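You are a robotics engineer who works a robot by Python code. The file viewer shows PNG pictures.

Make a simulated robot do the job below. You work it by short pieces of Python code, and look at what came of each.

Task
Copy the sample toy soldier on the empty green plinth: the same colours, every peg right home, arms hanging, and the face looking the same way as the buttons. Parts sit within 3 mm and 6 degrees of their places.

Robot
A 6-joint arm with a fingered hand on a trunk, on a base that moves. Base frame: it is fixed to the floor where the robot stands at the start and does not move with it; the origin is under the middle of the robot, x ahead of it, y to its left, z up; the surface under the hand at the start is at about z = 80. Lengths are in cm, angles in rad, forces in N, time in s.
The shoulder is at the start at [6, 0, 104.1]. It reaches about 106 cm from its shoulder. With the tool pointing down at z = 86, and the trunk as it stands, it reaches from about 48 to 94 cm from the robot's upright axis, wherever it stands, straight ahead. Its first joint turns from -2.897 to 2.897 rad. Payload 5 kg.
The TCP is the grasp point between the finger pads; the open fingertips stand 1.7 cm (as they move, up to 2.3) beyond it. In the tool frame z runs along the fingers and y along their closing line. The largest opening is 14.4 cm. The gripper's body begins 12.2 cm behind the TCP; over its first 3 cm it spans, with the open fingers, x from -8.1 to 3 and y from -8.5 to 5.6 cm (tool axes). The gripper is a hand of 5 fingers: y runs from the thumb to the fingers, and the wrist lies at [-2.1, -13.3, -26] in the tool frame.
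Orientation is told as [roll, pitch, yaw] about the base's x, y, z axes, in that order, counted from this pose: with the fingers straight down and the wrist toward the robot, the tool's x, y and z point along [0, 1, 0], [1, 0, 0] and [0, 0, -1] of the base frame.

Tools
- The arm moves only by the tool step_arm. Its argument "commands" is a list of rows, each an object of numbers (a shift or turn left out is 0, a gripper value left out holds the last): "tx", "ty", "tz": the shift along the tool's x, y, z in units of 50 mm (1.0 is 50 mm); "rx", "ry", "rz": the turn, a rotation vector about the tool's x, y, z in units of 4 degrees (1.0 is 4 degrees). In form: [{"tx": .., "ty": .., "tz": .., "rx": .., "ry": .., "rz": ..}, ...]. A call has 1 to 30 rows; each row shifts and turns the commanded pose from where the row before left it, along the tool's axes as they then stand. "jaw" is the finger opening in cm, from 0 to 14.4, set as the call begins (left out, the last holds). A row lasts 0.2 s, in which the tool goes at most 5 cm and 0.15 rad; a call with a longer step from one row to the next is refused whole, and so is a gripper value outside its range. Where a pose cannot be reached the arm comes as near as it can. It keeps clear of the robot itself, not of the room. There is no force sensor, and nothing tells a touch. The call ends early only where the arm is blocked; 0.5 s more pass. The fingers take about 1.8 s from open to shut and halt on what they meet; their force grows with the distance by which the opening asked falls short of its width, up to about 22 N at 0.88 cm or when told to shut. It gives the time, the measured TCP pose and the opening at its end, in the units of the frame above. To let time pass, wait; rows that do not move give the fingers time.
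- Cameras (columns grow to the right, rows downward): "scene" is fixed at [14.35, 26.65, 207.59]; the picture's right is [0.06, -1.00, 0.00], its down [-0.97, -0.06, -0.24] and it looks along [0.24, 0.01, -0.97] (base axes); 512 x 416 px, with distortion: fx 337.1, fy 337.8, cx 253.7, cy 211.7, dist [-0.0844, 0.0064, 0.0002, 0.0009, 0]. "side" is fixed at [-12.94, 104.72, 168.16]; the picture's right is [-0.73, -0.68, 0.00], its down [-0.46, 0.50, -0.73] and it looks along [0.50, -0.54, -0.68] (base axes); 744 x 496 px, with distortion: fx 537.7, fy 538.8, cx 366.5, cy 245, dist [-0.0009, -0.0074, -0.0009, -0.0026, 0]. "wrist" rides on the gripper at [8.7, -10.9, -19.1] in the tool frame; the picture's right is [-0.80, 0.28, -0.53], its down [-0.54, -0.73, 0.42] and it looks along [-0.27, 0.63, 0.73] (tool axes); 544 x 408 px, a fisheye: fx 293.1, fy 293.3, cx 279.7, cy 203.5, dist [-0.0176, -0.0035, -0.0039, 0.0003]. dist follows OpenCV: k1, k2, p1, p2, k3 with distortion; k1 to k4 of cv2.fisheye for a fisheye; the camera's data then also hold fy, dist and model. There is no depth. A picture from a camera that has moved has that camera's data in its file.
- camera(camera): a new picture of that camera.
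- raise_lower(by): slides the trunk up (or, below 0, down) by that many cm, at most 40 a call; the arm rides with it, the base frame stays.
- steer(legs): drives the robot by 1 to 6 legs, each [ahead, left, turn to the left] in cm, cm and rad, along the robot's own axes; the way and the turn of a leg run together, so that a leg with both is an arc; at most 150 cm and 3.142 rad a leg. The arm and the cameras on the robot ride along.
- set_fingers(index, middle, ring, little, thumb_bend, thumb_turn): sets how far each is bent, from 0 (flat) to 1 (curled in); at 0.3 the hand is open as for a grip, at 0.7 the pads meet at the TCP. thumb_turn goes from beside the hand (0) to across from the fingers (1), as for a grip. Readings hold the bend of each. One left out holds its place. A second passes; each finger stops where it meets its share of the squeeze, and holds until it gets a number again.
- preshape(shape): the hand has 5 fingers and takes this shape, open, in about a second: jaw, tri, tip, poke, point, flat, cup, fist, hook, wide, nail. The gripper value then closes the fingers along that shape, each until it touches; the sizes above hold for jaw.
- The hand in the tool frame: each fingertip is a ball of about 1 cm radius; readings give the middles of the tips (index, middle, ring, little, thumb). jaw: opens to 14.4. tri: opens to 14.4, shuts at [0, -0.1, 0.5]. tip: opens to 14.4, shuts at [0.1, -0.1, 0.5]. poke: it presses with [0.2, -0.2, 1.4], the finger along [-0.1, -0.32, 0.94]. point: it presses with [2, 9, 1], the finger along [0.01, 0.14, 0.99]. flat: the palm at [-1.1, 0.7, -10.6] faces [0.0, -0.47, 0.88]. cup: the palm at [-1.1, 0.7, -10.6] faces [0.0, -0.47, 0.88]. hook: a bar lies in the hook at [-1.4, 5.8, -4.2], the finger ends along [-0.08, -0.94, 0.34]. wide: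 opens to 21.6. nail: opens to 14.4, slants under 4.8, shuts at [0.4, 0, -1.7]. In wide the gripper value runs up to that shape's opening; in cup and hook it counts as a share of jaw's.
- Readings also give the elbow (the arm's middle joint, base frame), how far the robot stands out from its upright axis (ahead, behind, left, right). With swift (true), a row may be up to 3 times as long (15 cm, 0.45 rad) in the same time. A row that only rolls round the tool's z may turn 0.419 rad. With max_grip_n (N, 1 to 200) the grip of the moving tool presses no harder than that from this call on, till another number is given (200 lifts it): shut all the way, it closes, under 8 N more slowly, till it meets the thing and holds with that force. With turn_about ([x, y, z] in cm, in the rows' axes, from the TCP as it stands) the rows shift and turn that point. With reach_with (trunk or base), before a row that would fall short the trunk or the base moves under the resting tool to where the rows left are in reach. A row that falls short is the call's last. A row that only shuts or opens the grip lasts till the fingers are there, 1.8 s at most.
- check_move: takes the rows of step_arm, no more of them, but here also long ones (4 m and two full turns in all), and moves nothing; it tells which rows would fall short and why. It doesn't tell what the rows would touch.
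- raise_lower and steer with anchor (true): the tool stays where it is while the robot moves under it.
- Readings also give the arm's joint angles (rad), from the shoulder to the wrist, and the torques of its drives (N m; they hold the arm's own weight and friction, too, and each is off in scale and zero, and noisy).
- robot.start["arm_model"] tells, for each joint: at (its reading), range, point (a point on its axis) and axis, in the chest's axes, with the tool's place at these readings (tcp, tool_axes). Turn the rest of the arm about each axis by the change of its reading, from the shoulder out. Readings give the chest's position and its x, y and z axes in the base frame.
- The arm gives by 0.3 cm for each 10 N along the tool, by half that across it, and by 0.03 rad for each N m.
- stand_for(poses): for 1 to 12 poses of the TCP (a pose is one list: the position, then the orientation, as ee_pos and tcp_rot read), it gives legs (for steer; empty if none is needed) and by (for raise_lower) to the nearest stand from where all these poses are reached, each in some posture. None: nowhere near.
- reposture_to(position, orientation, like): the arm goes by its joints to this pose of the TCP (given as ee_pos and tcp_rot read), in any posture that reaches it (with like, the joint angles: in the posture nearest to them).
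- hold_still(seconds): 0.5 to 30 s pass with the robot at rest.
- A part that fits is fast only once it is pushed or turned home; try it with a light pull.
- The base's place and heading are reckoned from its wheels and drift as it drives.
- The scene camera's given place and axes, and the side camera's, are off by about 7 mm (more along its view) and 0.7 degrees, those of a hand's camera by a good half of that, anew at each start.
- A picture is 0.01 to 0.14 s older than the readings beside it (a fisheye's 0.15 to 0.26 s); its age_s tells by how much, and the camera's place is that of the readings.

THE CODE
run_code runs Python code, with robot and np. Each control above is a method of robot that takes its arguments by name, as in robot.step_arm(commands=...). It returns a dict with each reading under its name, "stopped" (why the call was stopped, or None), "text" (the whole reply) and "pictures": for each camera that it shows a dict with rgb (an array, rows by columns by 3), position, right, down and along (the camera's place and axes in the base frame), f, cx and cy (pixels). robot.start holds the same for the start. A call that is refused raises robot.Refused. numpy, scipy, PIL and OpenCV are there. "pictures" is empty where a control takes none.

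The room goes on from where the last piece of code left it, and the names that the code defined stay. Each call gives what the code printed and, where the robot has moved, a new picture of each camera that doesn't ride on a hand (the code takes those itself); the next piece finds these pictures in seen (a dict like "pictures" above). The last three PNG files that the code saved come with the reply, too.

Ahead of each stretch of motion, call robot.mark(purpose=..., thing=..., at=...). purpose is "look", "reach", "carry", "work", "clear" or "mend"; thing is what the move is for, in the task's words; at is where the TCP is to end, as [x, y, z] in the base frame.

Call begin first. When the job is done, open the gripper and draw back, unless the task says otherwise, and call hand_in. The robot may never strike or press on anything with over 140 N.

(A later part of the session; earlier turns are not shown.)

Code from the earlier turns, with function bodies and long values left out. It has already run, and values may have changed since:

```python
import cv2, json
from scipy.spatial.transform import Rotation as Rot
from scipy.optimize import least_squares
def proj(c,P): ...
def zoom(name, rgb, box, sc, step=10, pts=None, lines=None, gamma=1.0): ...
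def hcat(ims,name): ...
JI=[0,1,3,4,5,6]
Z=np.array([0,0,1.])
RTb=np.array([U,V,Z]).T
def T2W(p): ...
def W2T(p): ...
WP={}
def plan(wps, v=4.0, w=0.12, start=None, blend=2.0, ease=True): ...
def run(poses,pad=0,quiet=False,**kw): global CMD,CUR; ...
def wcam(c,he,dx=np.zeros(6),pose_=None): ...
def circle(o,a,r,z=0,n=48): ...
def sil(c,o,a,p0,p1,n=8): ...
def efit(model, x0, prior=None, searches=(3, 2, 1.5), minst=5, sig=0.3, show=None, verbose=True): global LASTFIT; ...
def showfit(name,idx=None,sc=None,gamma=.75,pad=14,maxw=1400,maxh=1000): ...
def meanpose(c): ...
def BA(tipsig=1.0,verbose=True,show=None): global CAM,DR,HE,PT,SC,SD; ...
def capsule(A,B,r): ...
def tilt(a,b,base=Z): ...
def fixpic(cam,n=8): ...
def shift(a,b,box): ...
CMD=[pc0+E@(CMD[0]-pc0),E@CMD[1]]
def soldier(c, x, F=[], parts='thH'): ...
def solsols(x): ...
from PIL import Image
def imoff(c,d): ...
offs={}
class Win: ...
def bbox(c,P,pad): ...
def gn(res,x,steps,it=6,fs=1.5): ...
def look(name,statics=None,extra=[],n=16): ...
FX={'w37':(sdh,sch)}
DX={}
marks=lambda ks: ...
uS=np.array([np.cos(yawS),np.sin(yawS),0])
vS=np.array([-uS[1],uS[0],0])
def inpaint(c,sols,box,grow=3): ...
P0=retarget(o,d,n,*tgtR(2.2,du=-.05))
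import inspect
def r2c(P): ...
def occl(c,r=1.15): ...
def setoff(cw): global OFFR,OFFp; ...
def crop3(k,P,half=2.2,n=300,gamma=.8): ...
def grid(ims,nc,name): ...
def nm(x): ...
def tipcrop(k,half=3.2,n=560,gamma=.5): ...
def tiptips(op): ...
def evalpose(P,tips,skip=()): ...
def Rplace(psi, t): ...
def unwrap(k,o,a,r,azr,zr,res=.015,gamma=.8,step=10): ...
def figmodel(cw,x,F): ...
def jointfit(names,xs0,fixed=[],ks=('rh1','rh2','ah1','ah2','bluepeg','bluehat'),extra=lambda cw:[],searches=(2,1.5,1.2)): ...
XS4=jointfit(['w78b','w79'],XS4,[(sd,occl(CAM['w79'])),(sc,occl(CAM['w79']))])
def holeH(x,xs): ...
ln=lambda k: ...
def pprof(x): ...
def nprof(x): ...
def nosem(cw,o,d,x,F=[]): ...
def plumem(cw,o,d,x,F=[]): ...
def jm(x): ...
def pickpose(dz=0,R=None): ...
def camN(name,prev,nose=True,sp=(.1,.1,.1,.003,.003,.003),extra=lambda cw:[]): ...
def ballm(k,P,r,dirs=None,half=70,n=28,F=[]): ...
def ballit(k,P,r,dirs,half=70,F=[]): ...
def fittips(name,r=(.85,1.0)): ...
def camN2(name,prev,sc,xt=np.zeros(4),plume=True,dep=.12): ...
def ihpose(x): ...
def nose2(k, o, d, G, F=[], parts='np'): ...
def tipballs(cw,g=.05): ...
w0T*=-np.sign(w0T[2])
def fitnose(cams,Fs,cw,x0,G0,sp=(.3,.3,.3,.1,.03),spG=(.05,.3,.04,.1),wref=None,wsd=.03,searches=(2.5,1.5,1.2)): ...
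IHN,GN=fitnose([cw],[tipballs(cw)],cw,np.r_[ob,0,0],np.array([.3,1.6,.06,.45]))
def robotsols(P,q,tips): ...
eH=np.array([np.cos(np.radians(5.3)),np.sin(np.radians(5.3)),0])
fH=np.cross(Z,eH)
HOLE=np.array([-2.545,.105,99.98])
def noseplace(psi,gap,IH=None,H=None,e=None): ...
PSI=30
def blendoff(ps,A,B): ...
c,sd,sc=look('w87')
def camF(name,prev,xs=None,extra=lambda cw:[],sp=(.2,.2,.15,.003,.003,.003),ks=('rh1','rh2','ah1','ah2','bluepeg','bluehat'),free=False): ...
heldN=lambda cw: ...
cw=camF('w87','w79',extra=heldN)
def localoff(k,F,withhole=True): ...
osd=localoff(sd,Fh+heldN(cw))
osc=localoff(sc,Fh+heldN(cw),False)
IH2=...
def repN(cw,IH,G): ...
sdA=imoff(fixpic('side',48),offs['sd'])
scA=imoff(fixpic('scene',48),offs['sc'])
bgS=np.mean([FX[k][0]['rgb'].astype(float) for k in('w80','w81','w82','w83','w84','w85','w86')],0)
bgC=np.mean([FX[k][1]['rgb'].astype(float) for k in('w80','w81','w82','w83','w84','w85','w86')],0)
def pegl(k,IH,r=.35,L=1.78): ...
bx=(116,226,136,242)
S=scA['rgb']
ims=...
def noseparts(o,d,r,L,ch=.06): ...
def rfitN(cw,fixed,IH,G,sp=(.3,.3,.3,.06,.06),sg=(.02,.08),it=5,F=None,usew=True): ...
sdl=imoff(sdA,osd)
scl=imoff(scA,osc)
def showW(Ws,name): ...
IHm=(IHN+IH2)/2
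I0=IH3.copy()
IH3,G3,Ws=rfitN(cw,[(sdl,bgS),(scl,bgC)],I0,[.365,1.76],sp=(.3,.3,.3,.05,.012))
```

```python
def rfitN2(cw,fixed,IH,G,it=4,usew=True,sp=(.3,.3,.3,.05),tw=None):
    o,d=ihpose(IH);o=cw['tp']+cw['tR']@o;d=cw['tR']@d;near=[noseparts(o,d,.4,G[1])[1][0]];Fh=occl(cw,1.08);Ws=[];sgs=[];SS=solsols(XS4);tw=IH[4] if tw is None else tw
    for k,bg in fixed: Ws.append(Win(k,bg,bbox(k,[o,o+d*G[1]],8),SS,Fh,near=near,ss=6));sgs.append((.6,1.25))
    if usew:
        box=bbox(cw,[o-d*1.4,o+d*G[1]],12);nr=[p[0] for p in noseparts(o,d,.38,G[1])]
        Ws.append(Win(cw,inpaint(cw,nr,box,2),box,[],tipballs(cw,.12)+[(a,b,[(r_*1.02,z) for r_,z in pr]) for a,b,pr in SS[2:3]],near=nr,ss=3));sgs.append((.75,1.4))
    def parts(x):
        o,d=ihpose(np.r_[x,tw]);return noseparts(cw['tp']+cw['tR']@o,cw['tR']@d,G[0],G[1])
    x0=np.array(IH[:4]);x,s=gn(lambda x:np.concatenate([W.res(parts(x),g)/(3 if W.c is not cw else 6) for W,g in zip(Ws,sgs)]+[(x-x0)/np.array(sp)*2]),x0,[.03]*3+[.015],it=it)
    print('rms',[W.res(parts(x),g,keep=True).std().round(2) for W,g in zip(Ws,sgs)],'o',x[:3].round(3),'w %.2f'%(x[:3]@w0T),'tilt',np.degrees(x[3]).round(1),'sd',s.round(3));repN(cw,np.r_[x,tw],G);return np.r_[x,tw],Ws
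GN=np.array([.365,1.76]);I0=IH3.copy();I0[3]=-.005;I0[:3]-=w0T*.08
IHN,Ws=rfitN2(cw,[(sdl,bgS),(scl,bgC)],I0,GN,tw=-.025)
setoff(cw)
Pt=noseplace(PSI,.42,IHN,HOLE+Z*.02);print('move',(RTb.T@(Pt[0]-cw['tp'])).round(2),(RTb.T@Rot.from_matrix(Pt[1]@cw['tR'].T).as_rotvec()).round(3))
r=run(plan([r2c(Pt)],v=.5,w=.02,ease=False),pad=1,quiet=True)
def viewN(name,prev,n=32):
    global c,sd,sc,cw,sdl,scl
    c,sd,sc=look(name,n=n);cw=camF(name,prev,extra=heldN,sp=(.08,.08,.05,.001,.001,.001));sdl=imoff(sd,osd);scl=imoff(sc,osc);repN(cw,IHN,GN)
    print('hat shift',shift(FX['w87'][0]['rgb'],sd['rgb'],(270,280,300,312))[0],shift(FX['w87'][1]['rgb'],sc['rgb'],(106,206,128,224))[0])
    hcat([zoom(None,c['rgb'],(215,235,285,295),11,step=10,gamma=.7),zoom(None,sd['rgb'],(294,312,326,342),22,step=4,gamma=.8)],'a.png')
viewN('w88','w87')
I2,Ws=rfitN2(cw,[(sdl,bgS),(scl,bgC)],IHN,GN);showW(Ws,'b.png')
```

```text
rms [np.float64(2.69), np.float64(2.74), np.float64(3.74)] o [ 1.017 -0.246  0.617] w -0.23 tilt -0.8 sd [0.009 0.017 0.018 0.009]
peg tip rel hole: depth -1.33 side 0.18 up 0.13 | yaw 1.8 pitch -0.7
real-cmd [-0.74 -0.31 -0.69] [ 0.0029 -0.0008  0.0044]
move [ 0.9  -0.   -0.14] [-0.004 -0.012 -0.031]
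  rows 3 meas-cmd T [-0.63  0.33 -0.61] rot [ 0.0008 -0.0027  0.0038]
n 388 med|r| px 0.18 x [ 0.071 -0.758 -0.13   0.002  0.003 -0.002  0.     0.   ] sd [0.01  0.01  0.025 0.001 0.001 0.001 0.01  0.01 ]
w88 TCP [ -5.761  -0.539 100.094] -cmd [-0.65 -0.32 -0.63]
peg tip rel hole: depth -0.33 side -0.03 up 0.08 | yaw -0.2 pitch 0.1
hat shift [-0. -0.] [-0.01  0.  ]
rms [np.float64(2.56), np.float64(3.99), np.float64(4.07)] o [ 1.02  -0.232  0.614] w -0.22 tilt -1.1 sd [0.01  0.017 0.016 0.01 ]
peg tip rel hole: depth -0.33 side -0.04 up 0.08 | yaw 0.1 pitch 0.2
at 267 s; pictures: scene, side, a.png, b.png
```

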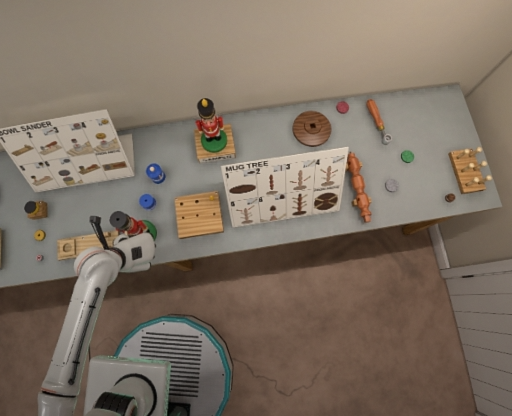

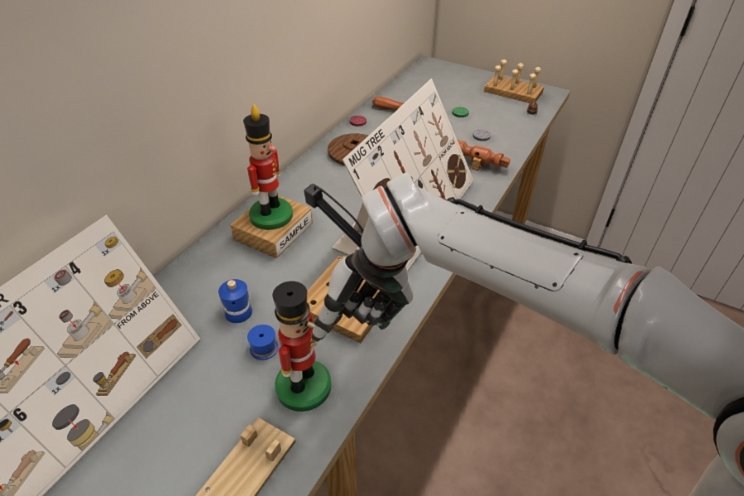

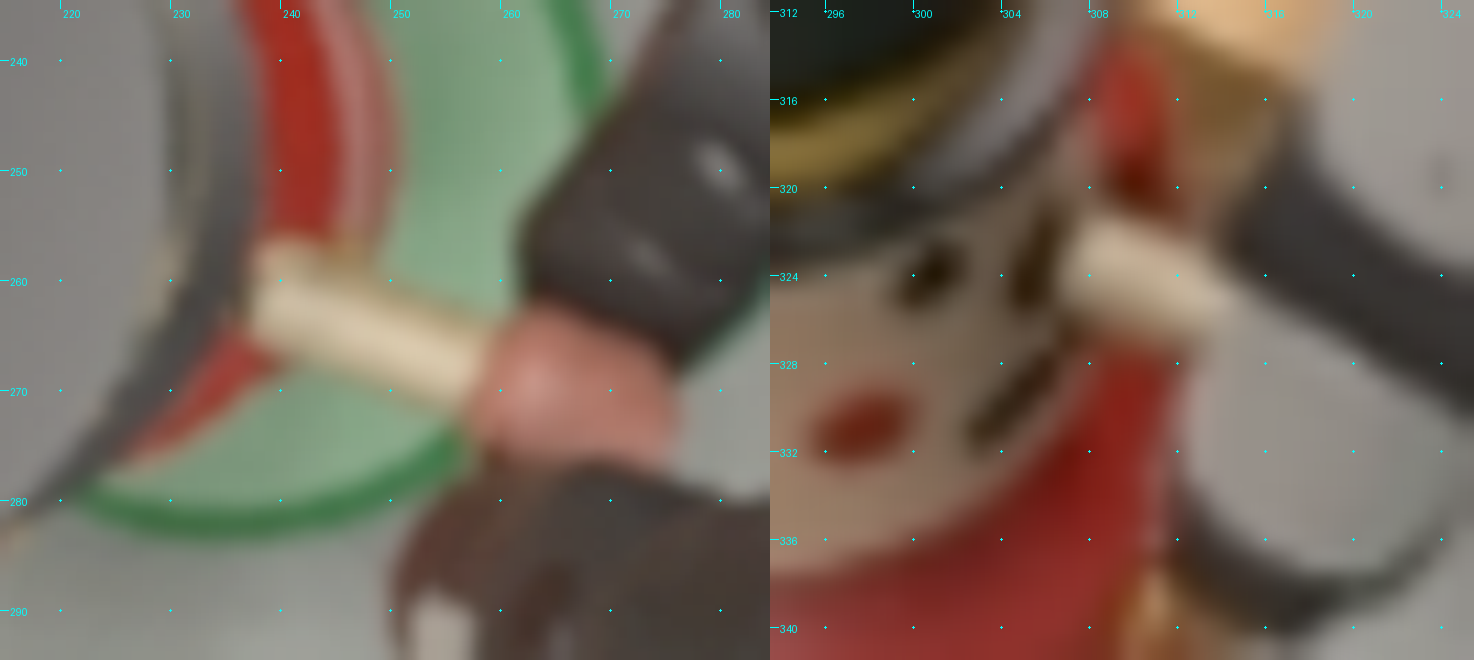

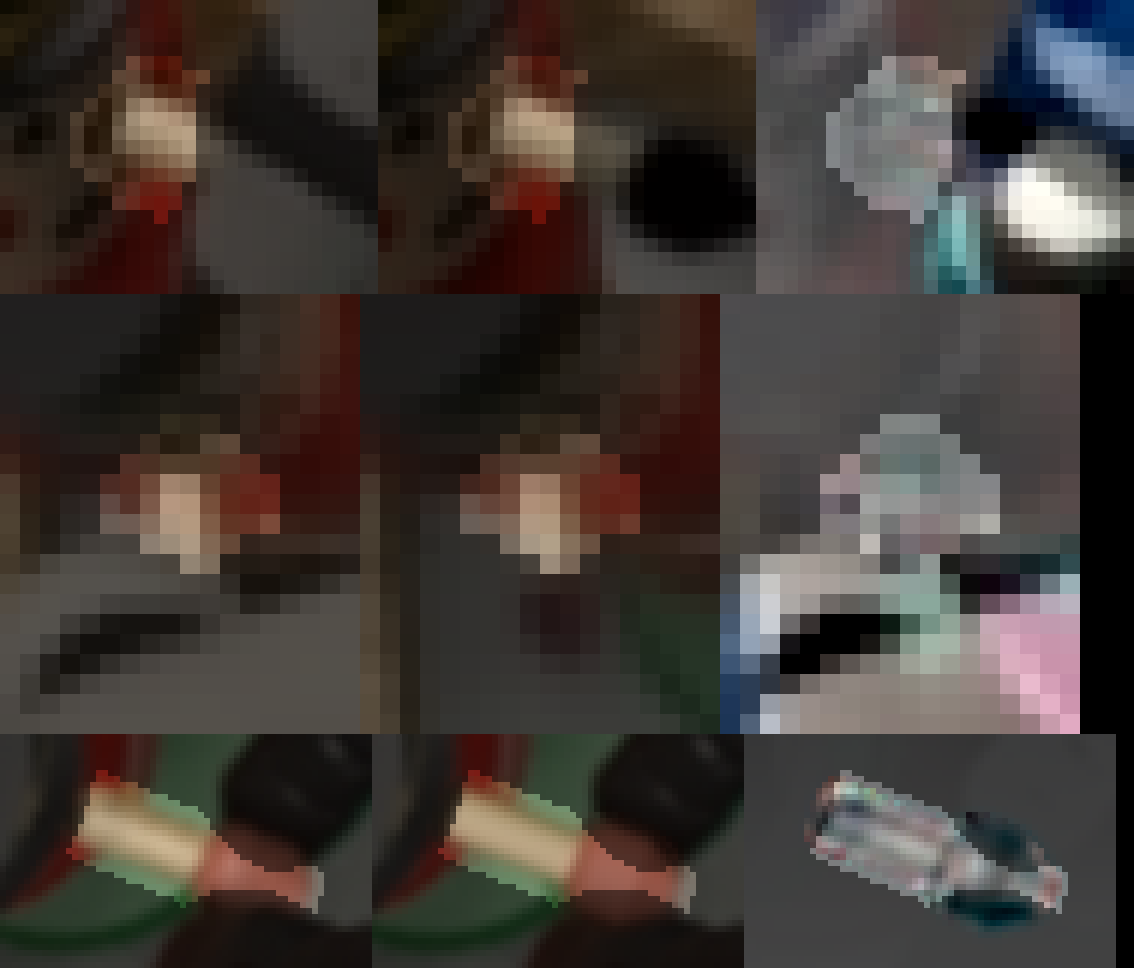

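```python
robot.mark(purpose='work',thing='nose',at=[float(v) for v in r2c(noseplace(PSI,-1.7,IHN))[0]])
def stepN(depth,side=0,up=0,n=3,pad=1):
    P0=(CMD[0].copy(),CMD[1].copy());lat=RTb@(fH*side+Z*up)
    return run([(P0[0]+RTb@eH*depth*(i+1)/n+lat,P0[1]) for i in range(n)],pad=pad,quiet=True)
r=stepN(.7,.03,-.07,n=4)
viewN('w89','w88',16)
```

```text
rows 5 meas-cmd T [-0.73  0.32 -0.64] rot [ 0.0018 -0.0026  0.0028]
n 377 med|r| px 0.23 x [-0.023 -0.704 -0.055  0.002  0.001 -0.001  0.     0.   ] sd [0.012 0.01  0.036 0.001 0.001 0.001 0.01  0.01 ]
w89 TCP [ -5.274  -0.408 100.   ] -cmd [-0.86 -0.29 -0.66]
peg tip rel hole: depth 0.17 side 0.05 up -0.02 | yaw -0.2 pitch 0.1
hat shift [-0.16 -0.  ] [-0.05 -0.09]
at 268 s; pictures: scene, side, a.png
```

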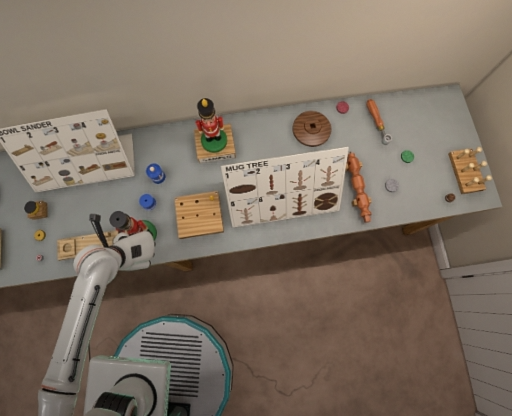

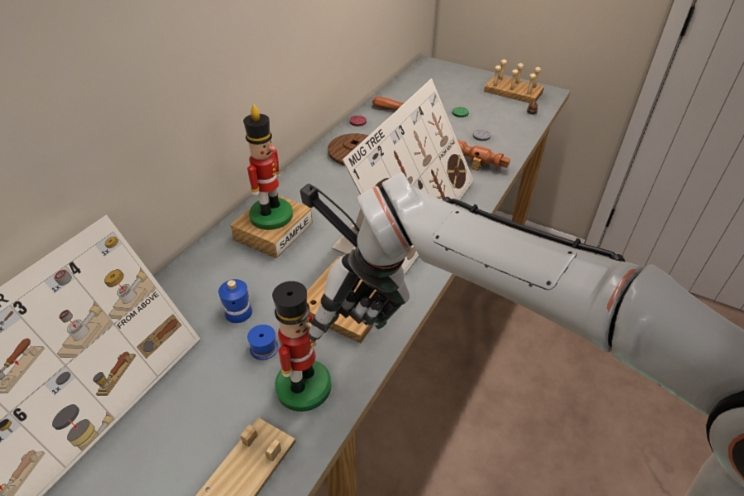

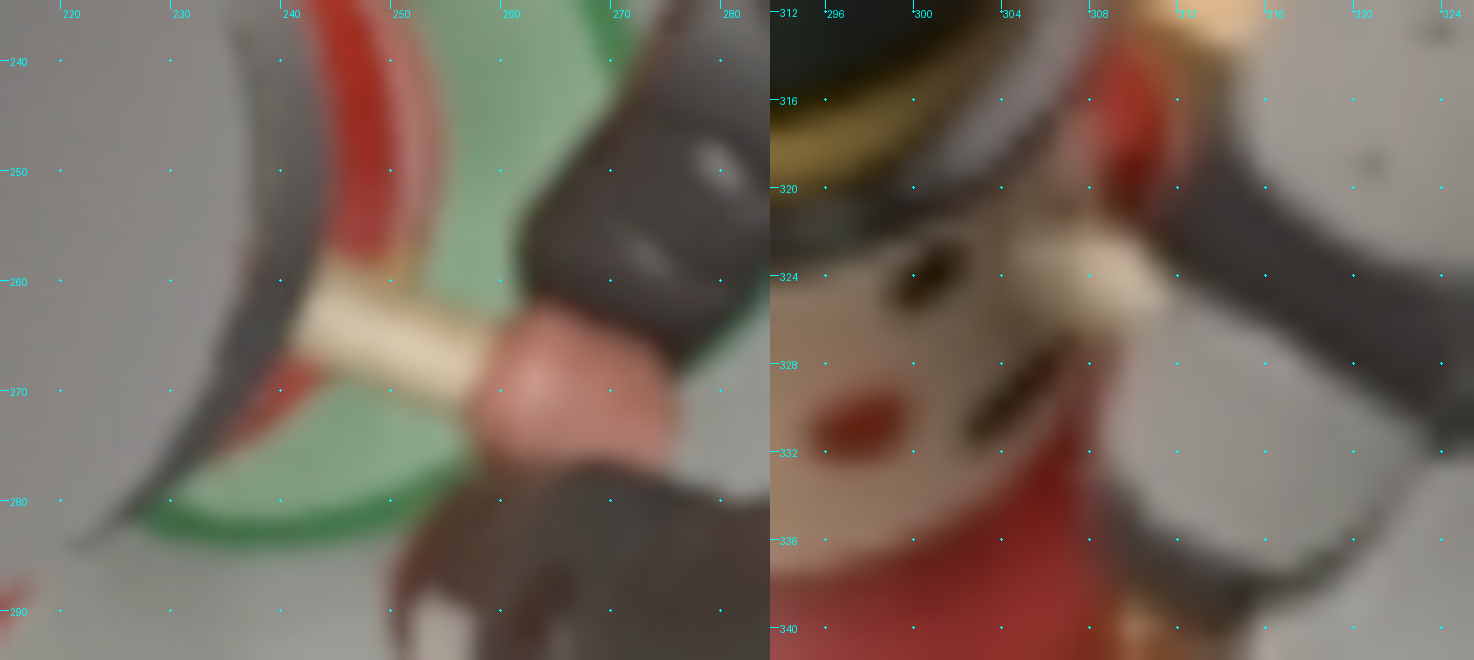

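```python
r=stepN(.4,-.05,.03,n=3)
viewN('w90','w89',16)
```

```text
rows 4 meas-cmd T [-0.65  0.36 -0.63] rot [ 0.0028 -0.0025  0.0038]
n 302 med|r| px 0.16 x [-0.012 -0.547 -0.076 -0.006  0.004 -0.006  0.     0.   ] sd [0.012 0.015 0.042 0.001 0.001 0.001 0.01  0.01 ]
w90 TCP [ -4.699  -0.219 100.088] -cmd [-0.69 -0.09 -0.6 ]
peg tip rel hole: depth 0.76 side 0.18 up 0.05 | yaw -0.4 pitch -0.2
hat shift [-1.95 -0.65] [-0.25 -1.02]
at 269 s; pictures: scene, side, a.png
```

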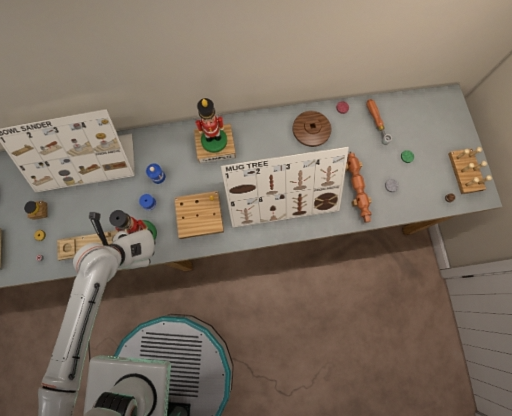

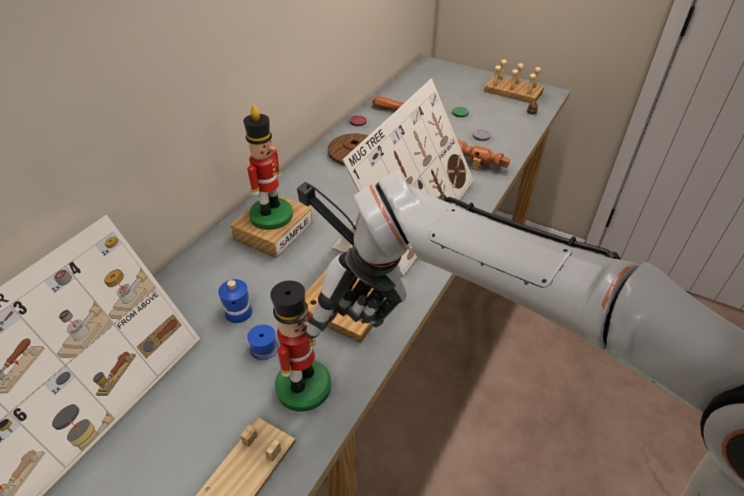

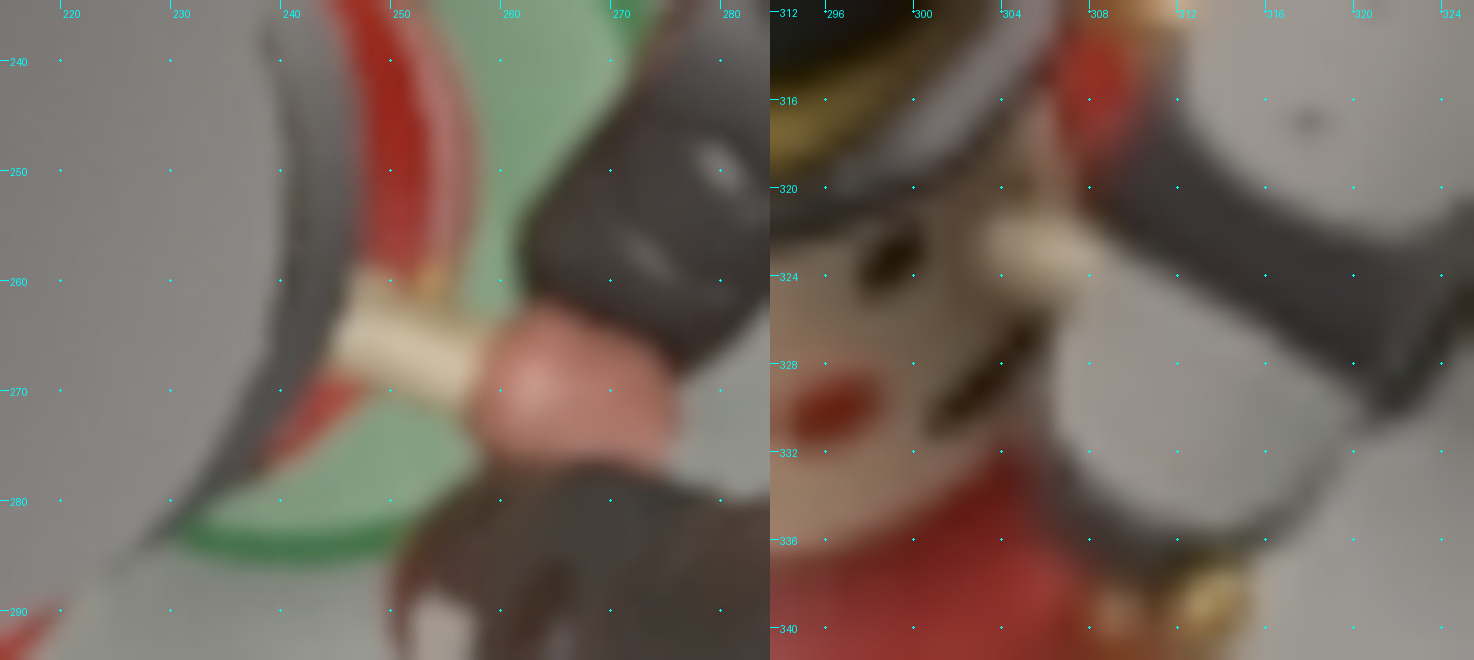

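```python
def figstate(name,prev,base=None,dx0=None,show=False):
    # camera from fixed marks and the readings; figure = XS4 moved rigidly; result relative to a reference shot
    c0=WP[name];meanpose(c0);sd_,sc_=FX[name];sd_=imoff(sd_,osd);sc_=imoff(sc_,osc);x0=DX['w88'] if dx0 is None else dx0
    def fig(x):
        x2=XS4.copy();x2[:3]+=x[6:9];x2[3:5]+=x[9:11];return x2
    def m(x):
        cw=wcam(c0,HE,x[:6]);x2=fig(x);arms=[capsule(T2W(x2[:3]+Z*6.3+vS*s*3.8),T2W(x2[:3]+Z*.2+vS*s*3.8-uS*(.7 if s<0 else 0)),1.1) for s in(1,-1)]
        F=occl(cw,1.1)+heldN(cw)+arms;S=solsols(x2)
        return soldier(cw,x2,F,'tH')+[marks(('rh1','rh2','ah1','ah2','bluepeg','bluehat'))(cw,F+S)]+soldier(sd_,x2,F,'tH')+soldier(sc_,x2,F,'H')
    X0=np.r_[x0,np.zeros(5) if base is None else base];x,s=efit(m,X0,prior=lambda x:np.tile((x-X0)/np.r_[.08,.08,.05,.001,.001,.001,.3,.3,.1,.03,.03],3),searches=(5,3,1.5,1.2),minst=3,verbose=False)
    cw=wcam(c0,HE,x[:6]);CAM[name]=cw;DX[name]=x[:6];x2=fig(x);a0=RTb.T@tilt(*XS4[3:5]);a1=RTb.T@tilt(*x2[3:5]);Rr=Rot.align_vectors([a1],[a0])[0].as_matrix()
    H=x2[:3]+Rr@(HOLE-XS4[:3]);e=Rr@eH;o,d=ihpose(IHN);tp=W2T(cw['tp']+cw['tR']@(o+d*GN[1]))-H;dd=RTb.T@cw['tR']@d;up=Rr@Z
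    print(name,'cam',x[:3].round(2),'fig shift',x[6:9].round(2),'lean deg',np.degrees(a1-a0)[:2].round(2),'hole moved',(H-HOLE).round(2),'| peg depth %.2f side %.2f up %.2f yaw %.1f pitch %.1f'%(tp@e,tp@fH,tp@up,np.degrees(dd@fH),np.degrees(dd@up)))
    return x[6:]
for k in('w88','w89','w90'): fs=figstate(k,None)
print('plinth shift side',shift(FX['w87'][0]['rgb'],FX['w90'][0]['rgb'],(300,385,335,415)),shift(FX['w87'][0]['rgb'],FX['w90'][0]['rgb'],(272,378,288,405)),'boot',shift(FX['w87'][0]['rgb'],FX['w90'][0]['rgb'],(287,374,307,395)))
for k in('w87','w88','w89','w90'):
    print(k,W2T(WP[k]['pose'][0]).round(2),WP[k]['q'][JI])
hcat([zoom(None,FX[k][0]['rgb'],(265,275,340,415),7,step=10,gamma=.8) for k in('w88','w90')],'a.png')
```

```text
w88 cam [ 0.08 -0.74 -0.17] fig shift [0.03 0.03 0.03] lean deg [-0.21 -0.04] hole moved [-0.01  0.02  0.02] | peg depth -0.31 side -0.04 up 0.02 yaw -0.2 pitch -0.1
w89 cam [ 0.   -0.68 -0.09] fig shift [0.05 0.04 0.02] lean deg [-0.13 -0.05] hole moved [0.02 0.03 0.02] | peg depth 0.17 side 0.05 up -0.07 yaw -0.2 pitch -0.1
w90 cam [ 0.27 -0.43 -0.01] fig shift [0.09 0.08 0.01] lean deg [ 0.99 -0.14] hole moved [0.27 0.05 0.05] | peg depth 0.78 side 0.17 up 0.05 yaw -0.5 pitch 0.0
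plinth shift side (array([-0.02,  0.03], dtype=float32), 0.986) (array([0.02, 0.07], dtype=float32), 0.996) boot (array([-0.23, -0.15], dtype=float32), 0.989)
w87 [ -6.64   0.19 100.31] [ 0.082 -0.066  1.838 -0.353  1.216  1.026]
w88 [ -5.66   0.22 100.22] [ 0.068 -0.052  1.829 -0.363  1.199  1.087]
w89 [ -5.1    0.27 100.06] [ 0.061 -0.037  1.815 -0.365  1.197  1.094]
w90 [ -4.57   0.31 100.16] [ 0.058 -0.024  1.801 -0.368  1.199  1.096]
at 269 s; pictures: a.png
```

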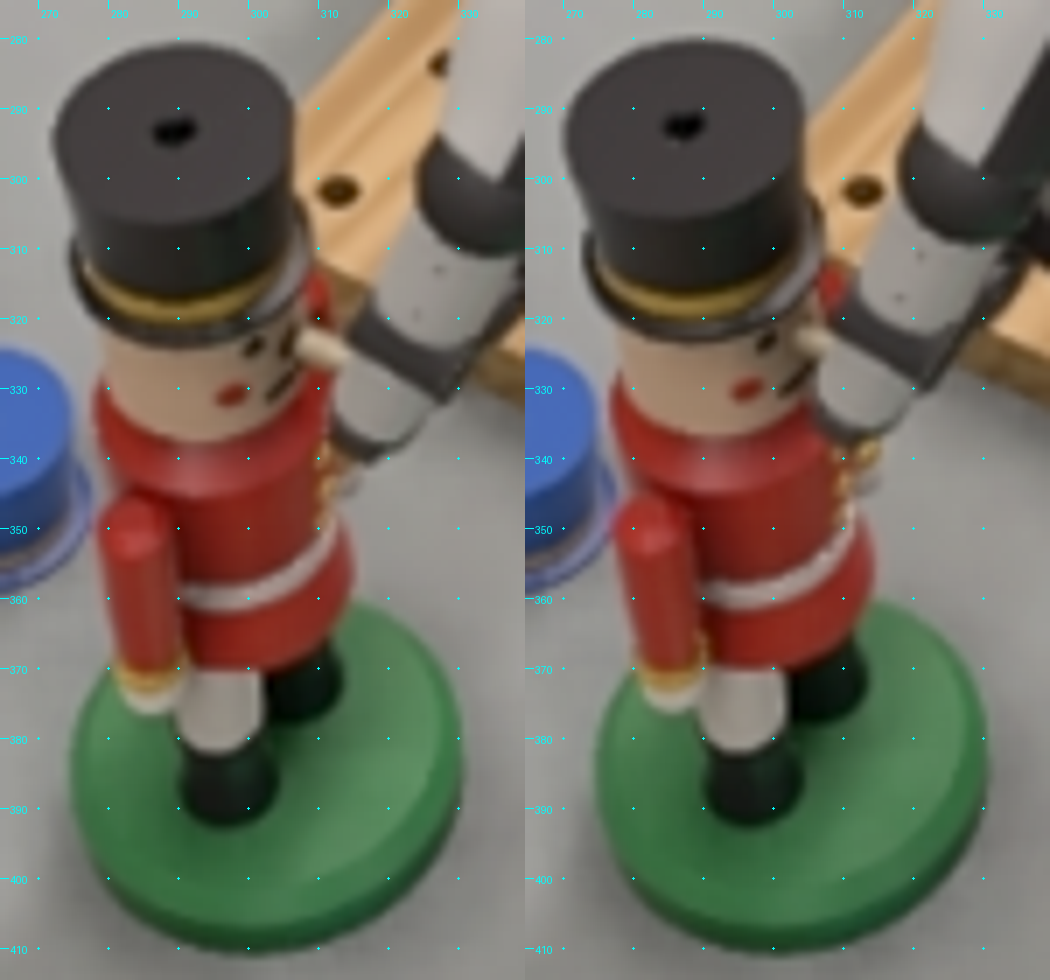

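```python
for nm_,b in dict(nose=(259,262,277,277),index=(266,240,290,262),thumb=(256,279,290,310),thenar=(340,230,420,330)).items():
    print(nm_,[np.round(shift(WP['w88']['rgb'],WP[k]['rgb'],b)[0].astype(float),2).tolist() for k in('w87','w89','w90')])
def pegline(k):
    im=WP[k]['rgb'].astype(float);o,d=ihpose(IHN);cc=wcam(WP['w88'],HE);out=[]
    for s in(.15,.35,.55,.75):
        P=cc['tp']+cc['tR']@(o+d*s);a=proj(cc,P)[0];b=proj(cc,P+cc['tR']@d*.1)[0];t=(b-a)/np.linalg.norm(b-a);n=np.array([-t[1],t[0]]);ss=np.linspace(-4,4,33)
        pr=np.mean([[cv2.getRectSubPix(im.astype(np.float32),(1,1),tuple(a+n*q+t*u))[0,0].sum() for q in ss] for u in(-1,0,1)],0);w=np.maximum(pr-(pr.max()*.85),0);out.append((w*ss).sum()/w.sum())
    return np.round(out,2)
for k in('w87','w88','w89','w90'): print(k,pegline(k))
DX['w90']=DX['w89'];fs=figstate('w90',None,base=np.array([.09,.04,.02,0,.0])+np.r_[0,0,0,(0,.0174) if (RTb.T@tilt(0,.01))[0]>.005 else (.0174,0)],dx0=DX['w89']);showfit('a.png',idx=[0],sc=4)
```

```text
nose [[-0.2, -0.15], [0.1, 0.08], [0.37, 0.12]]
index [[0.17, 0.18], [0.22, 0.09], [0.46, 0.45]]
thumb [[0.0, -0.03], [-0.01, -0.02], [0.0, -0.02]]
thenar [[0.06, 0.2], [0.3, 0.54], [0.6, 0.99]]
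w87 [-0.28 -0.36 -0.4  -0.54]
w88 [-0.05 -0.18 -0.18 -0.23]
w89 [ 0.08 -0.07 -0.05 -0.08]
w90 [-0.15 -0.22 -0.16 -0.21]
w90 cam [ 0.01 -0.69 -0.14] fig shift [0.15 0.06 0.04] lean deg [ 0.68 -0.01] hole moved [0.27 0.06 0.07] | peg depth 0.45 side 0.01 up -0.07 yaw -0.2 pitch 0.6
at 269 s; pictures: a.png
```

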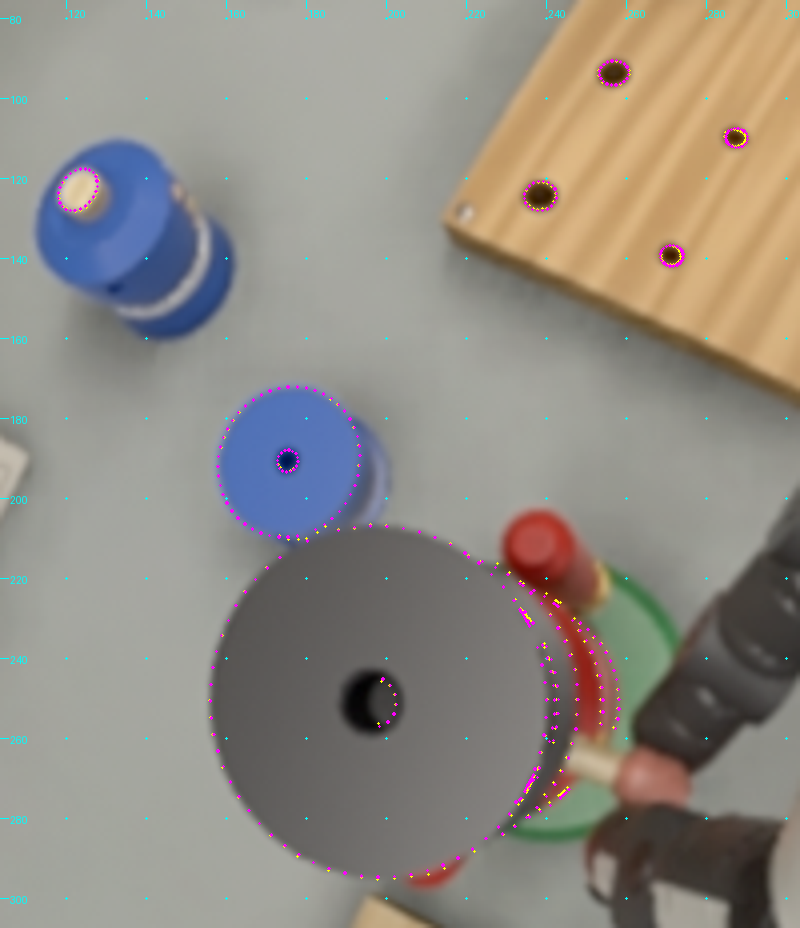

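```python
def stepview(name,prev,fs,depth,side,up,n=3):
    global c,sd,sc
    r=stepN(depth,side,up,n=n);c,sd,sc=look(name);meanpose(c)
    hs=shift(FX['w87'][0]['rgb'],sd['rgb'],(270,280,300,312))[0];hc=shift(FX['w87'][1]['rgb'],sc['rgb'],(106,206,128,224))[0];print('hat shift',hs,hc,'read',W2T(c['pose'][0]).round(2))
    k=-hs[0]/1.95;b=np.array([.12*k+.03,.04,.02,0,.0135*k-.002]) if (RTb.T@tilt(0,.01))[0]>.005 else np.array([.12*k+.03,.04,.02,.0135*k-.002,0])
    fs=figstate(name,None,base=b,dx0=DX['w89'])
    hcat([zoom(None,c['rgb'],(215,235,285,295),11,step=10,gamma=.7),zoom(None,sd['rgb'],(290,310,322,340),22,step=4,gamma=.8)],'a.png');return fs
fs=stepview('w91','w90',fs,.3,0,.09)
```

```text
rows 4 meas-cmd T [-0.52  0.48 -0.51] rot [ 0.0028 -0.0025  0.0038]
hat shift [-3.96 -1.41] [-0.47 -2.16] read [ -4.25   0.36 100.29]
w91 cam [ 0.03 -0.69 -0.14] fig shift [0.25 0.08 0.08] lean deg [1.75 0.14] hole moved [0.57 0.11 0.14] | peg depth 0.49 side 0.00 up -0.00 yaw -0.3 pitch 1.7
at 270 s; pictures: scene, side, a.png
```

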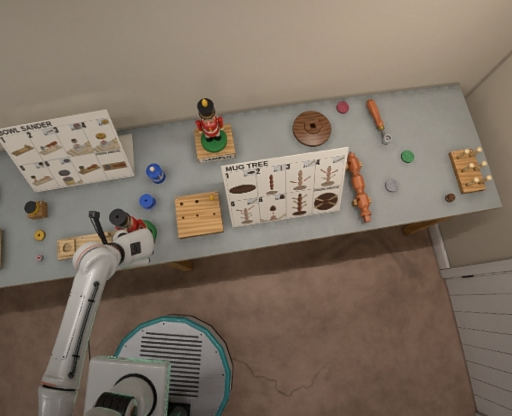

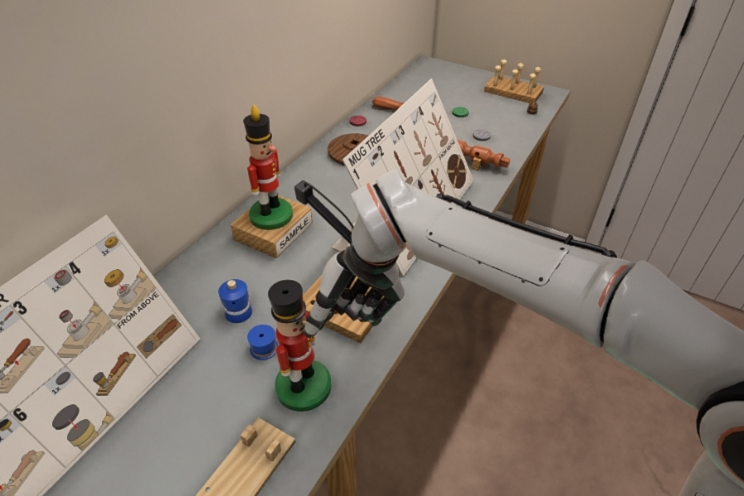

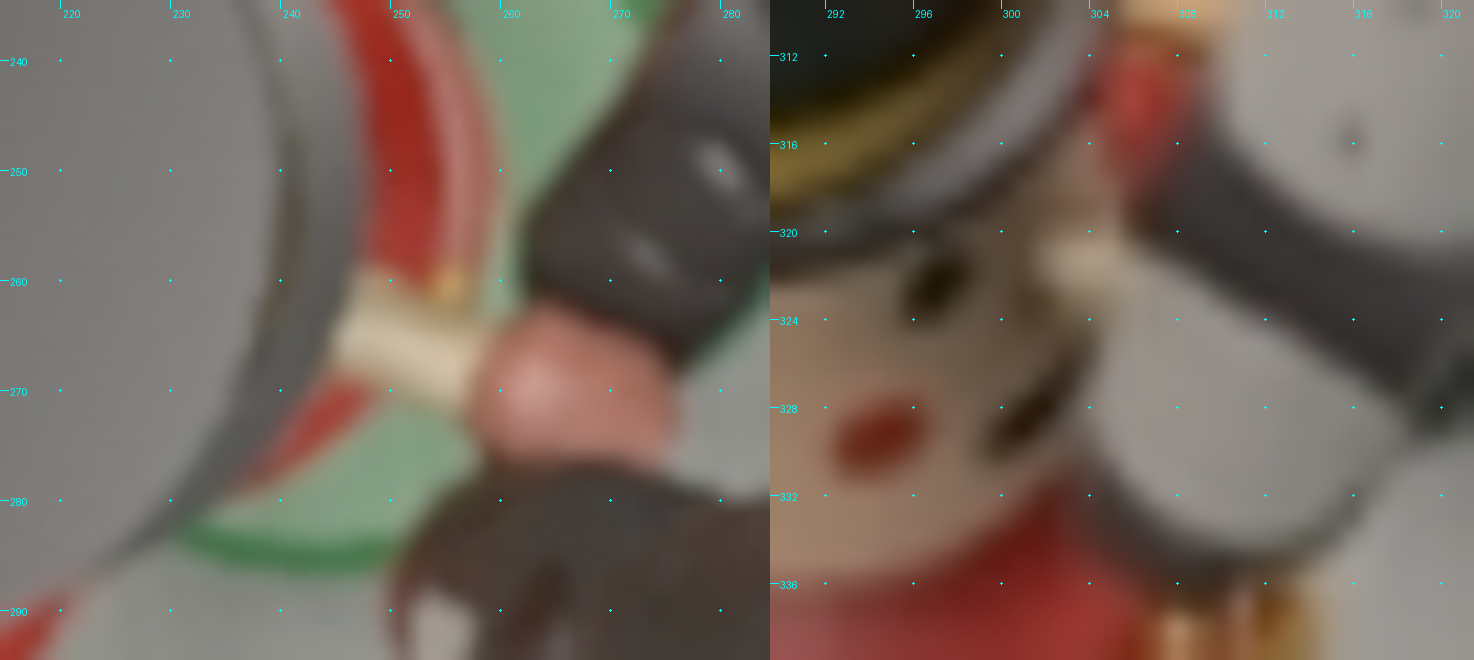

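```python
B=dict(hathole=(283,288,296,299),hatleft=(270,284,282,306),band=(277,310,300,324),cheek=(292,326,303,336),collar=(276,328,292,345),armtop=(276,344,292,356),belt=(290,354,304,365),hem=(290,365,310,374),knee=(288,374,304,386),boot=(288,384,306,395),plinth=(300,395,332,414))
pts=dict(hathole=106,hatleft=106,band=102.5,cheek=99.6,collar=97,armtop=96.5,belt=92,hem=89.5,knee=85.5,boot=82.5,plinth=81)
for n_,b in B.items():
    print('%-8s z %5.1f'%(n_,pts[n_]),[np.round(shift(FX['w88'][0]['rgb'],FX[k][0]['rgb'],b)[0].astype(float),2).tolist() for k in('w89','w90','w91')])
P0=T2W([0,0,100]);print('px per cm: u,v,z',[(proj(sd,P0+RTb[:,i])-proj(sd,P0))[0].round(2) for i in range(3)])
hcat([zoom(None,FX[k][0]['rgb'],(265,275,340,415),6,step=10,gamma=.8) for k in('w88','w90','w91')],'a.png')
hcat([zoom(None,WP[k]['rgb'],(225,245,285,290),9,step=10,gamma=.7,lines=pegl(CAM['w88'],IHN,.365,1.76)) for k in('w88','w90','w91')],'b.png')
for k in('w91',): print(k,pegline(k),shift(WP['w88']['rgb'],WP[k]['rgb'],(259,262,277,277)))
```

```text
Traceback (most recent call last):
  File "code211", line 4, in <module>
    print('%-8s z %5.1f'%(n_,pts[n_]),[np.round(shift(FX['w88'][0]['rgb'],FX[k][0]['rgb'],b)[0].astype(float),2).tolist() for k in('w89','w90','w91')])
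                                                ~~~~~^^^^^^^^^^^^^^^^^^^^^^^^^^^^^^^^^^^^^^^
  File "code33", line 4, in shift
    cc,W=cv2.findTransformECC(A,B,np.eye(2,3,dtype=np.float32),cv2.MOTION_TRANSLATION,(3,100,1e-6),None,1);return W[:,2].round(2),round(cc,3)
         ~~~~~~~~~~~~~~~~~~~~^^^^^^^^^^^^^^^^^^^^^^^^^^^^^^^^^^^^^^^^^^^^^^^^^^^^^^^^^^^^^^^^^^^^^^^^^^^^^
cv2.error: OpenCV(4.12.0) /io/opencv/modules/video/src/ecc.cpp:589: error: (-7:Iterations do not converge) The algorithm stopped before its convergence. The correlation is going to be minimized. Images may be uncorrelated or non-overlapped in function 'findTransformECC'
at 270 s; pictures: none, as the robot has not moved
```

```python
from scipy.ndimage import map_coordinates
def shift2(a,b,box,x0=(0,0)):
    yy,xx=np.mgrid[box[1]:box[3],box[0]:box[2]].astype(float);A=a[box[1]:box[3],box[0]:box[2]].astype(float);m=12;Bc=b[box[1]-m:box[3]+m,box[0]-m:box[2]+m].astype(float)
    def res(x):
        out=[]
        for ch_ in range(3):
            v=map_coordinates(Bc[...,ch_],[yy-box[1]+m+x[1],xx-box[0]+m+x[0]],order=3,mode='nearest').ravel();X=np.c_[v,np.ones_like(v)];y=A[...,ch_].ravel()
            out.append(X@np.linalg.lstsq(X,y,rcond=None)[0]-y)
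        return np.concatenate(out)
    r=least_squares(res,np.array(x0,float),loss='soft_l1',f_scale=4);return r.x.round(2)
for n_,b in B.items():
    f=max(0,pts[n_]-82)/24
    print('%-8s z %5.1f'%(n_,pts[n_]),[shift2(FX['w88'][0]['rgb'],FX[k][0]['rgb'],b,np.array(g)*f).tolist() for k,g in(('w89',(-.1,0)),('w90',(-2,-.6)),('w91',(-4,-1.4)))])
P0=T2W([0,0,100]);print('px per cm: u,v,z',[(proj(sd,P0+RTb[:,i])-proj(sd,P0))[0].round(2) for i in range(3)])
hcat([zoom(None,FX[k][0]['rgb'],(265,275,340,415),6,step=10,gamma=.8) for k in('w88','w90','w91')],'a.png')
hcat([zoom(None,WP[k]['rgb'],(225,245,285,290),9,step=10,gamma=.7,lines=pegl(CAM['w88'],IHN,.365,1.76)) for k in('w88','w90','w91')],'b.png')
for k in('w89','w90','w91',): print(k,pegline(k),shift2(WP['w88']['rgb'],WP[k]['rgb'],(259,262,277,277)),shift2(WP['w88']['rgb'],WP[k]['rgb'],(266,240,290,262)))
```

```text
hathole  z 106.0 [[-0.19, -0.15], [-2.19, -0.86], [-4.61, -1.68]]
hatleft  z 106.0 [[-0.2, 0.04], [-2.09, -0.6], [-4.4, -1.28]]
band     z 102.5 [[-0.16, -0.05], [-1.83, -0.74], [-3.99, -1.61]]
cheek    z  99.6 [[-0.1, -0.04], [-1.46, -0.68], [-3.24, -1.46]]
collar   z  97.0 [[-0.06, -0.04], [-1.06, -0.47], [-2.16, -0.87]]
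armtop   z  96.5 [[-0.05, -0.01], [-0.95, -0.34], [-2.29, -0.93]]
belt     z  92.0 [[-0.04, -0.02], [-0.91, -0.45], [-1.77, -0.92]]
hem      z  89.5 [[-0.01, -0.0], [-0.5, -0.26], [-1.02, -0.62]]
knee     z  85.5 [[-0.0, -0.01], [-0.2, -0.13], [-0.57, -0.32]]
boot     z  82.5 [[-0.01, -0.01], [-0.11, -0.1], [-0.17, -0.19]]
plinth   z  81.0 [[-0.09, 0.02], [-0.16, 0.06], [-0.21, 0.08]]
px per cm: u,v,z [array([-4.96, -2.4 ]), array([-3.67,  4.15]), array([-0.58, -3.98])]
w89 [ 0.08 -0.07 -0.05 -0.08] [0.05 0.06] [0.16 0.02]
w90 [-0.15 -0.22 -0.16 -0.21] [0.12 0.03] [0.42 0.36]
w91 [-0.18 -0.27 -0.21 -0.26] [ 0.12 -0.1 ] [ 0.1  -0.01]
at 270 s; pictures: a.png, b.png
```

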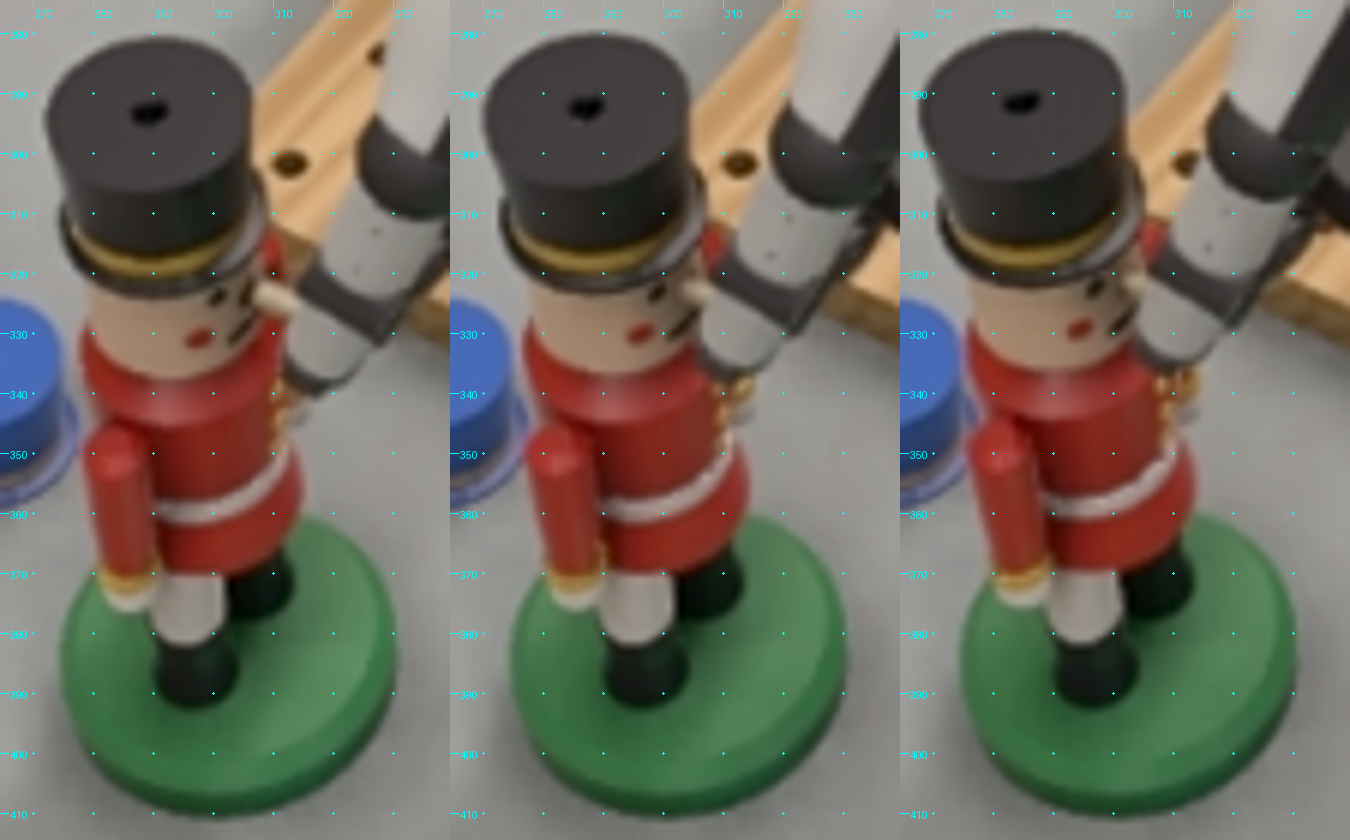

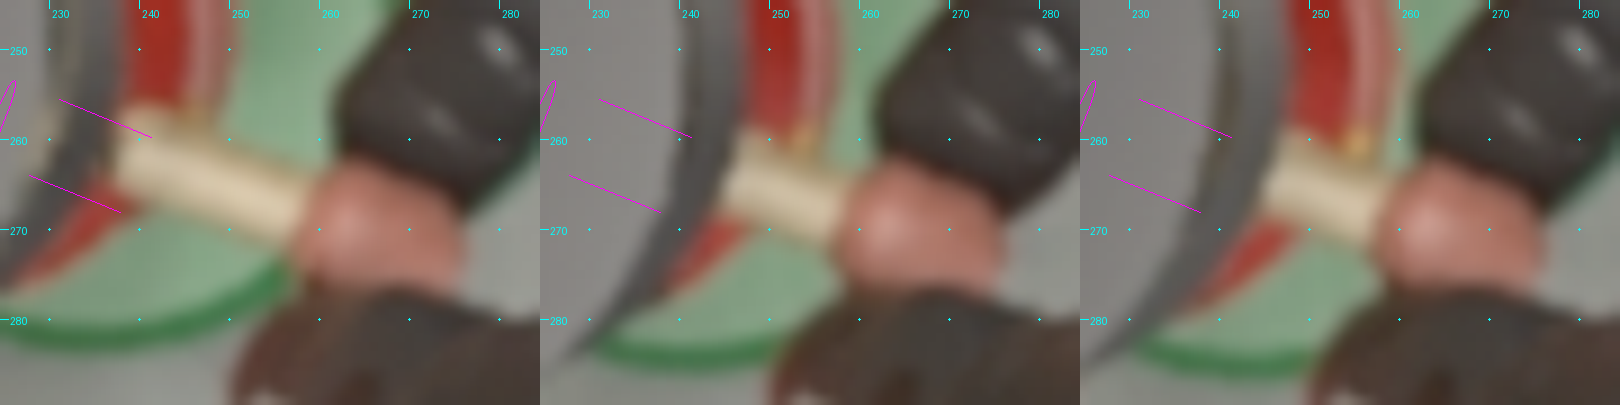

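```python
r=run([(CMD[0]-Z*.18*(i+1)/4,CMD[1]) for i in range(4)],pad=2,quiet=True)
def viewonly(name):
    global c,sd,sc
    c,sd,sc=look(name);meanpose(c)
    hs=shift(FX['w87'][0]['rgb'],sd['rgb'],(270,280,300,312))[0];hc=shift(FX['w87'][1]['rgb'],sc['rgb'],(106,206,128,224))[0];print('hat shift',hs,hc,'read',W2T(c['pose'][0]).round(2),c['q'][JI])
    k=-hs[0]/1.95;b=np.array([.12*k+.03,.04,.02,0,.0135*k-.002]) if (RTb.T@tilt(0,.01))[0]>.005 else np.array([.12*k+.03,.04,.02,.0135*k-.002,0])
    fs=figstate(name,None,base=b,dx0=DX['w89'])
    hcat([zoom(None,c['rgb'],(215,235,285,295),11,step=10,gamma=.7),zoom(None,sd['rgb'],(290,310,322,340),22,step=4,gamma=.8)],'a.png');return fs
fs=viewonly('w92')
```

```text
rows 6 meas-cmd T [-0.51  0.37 -0.59] rot [ 0.0031 -0.005   0.0043]
hat shift [-3.81 -1.58] [-0.32 -2.15] read [ -4.22   0.33 100.14] [ 0.056 -0.016  1.792 -0.368  1.197  1.1  ]
w92 cam [ 0.02 -0.71 -0.11] fig shift [0.29 0.05 0.06] lean deg [1.62 0.1 ] hole moved [0.58 0.07 0.12] | peg depth 0.51 side -0.01 up -0.09 yaw -0.2 pitch 1.8
at 271 s; pictures: scene, side, a.png
```

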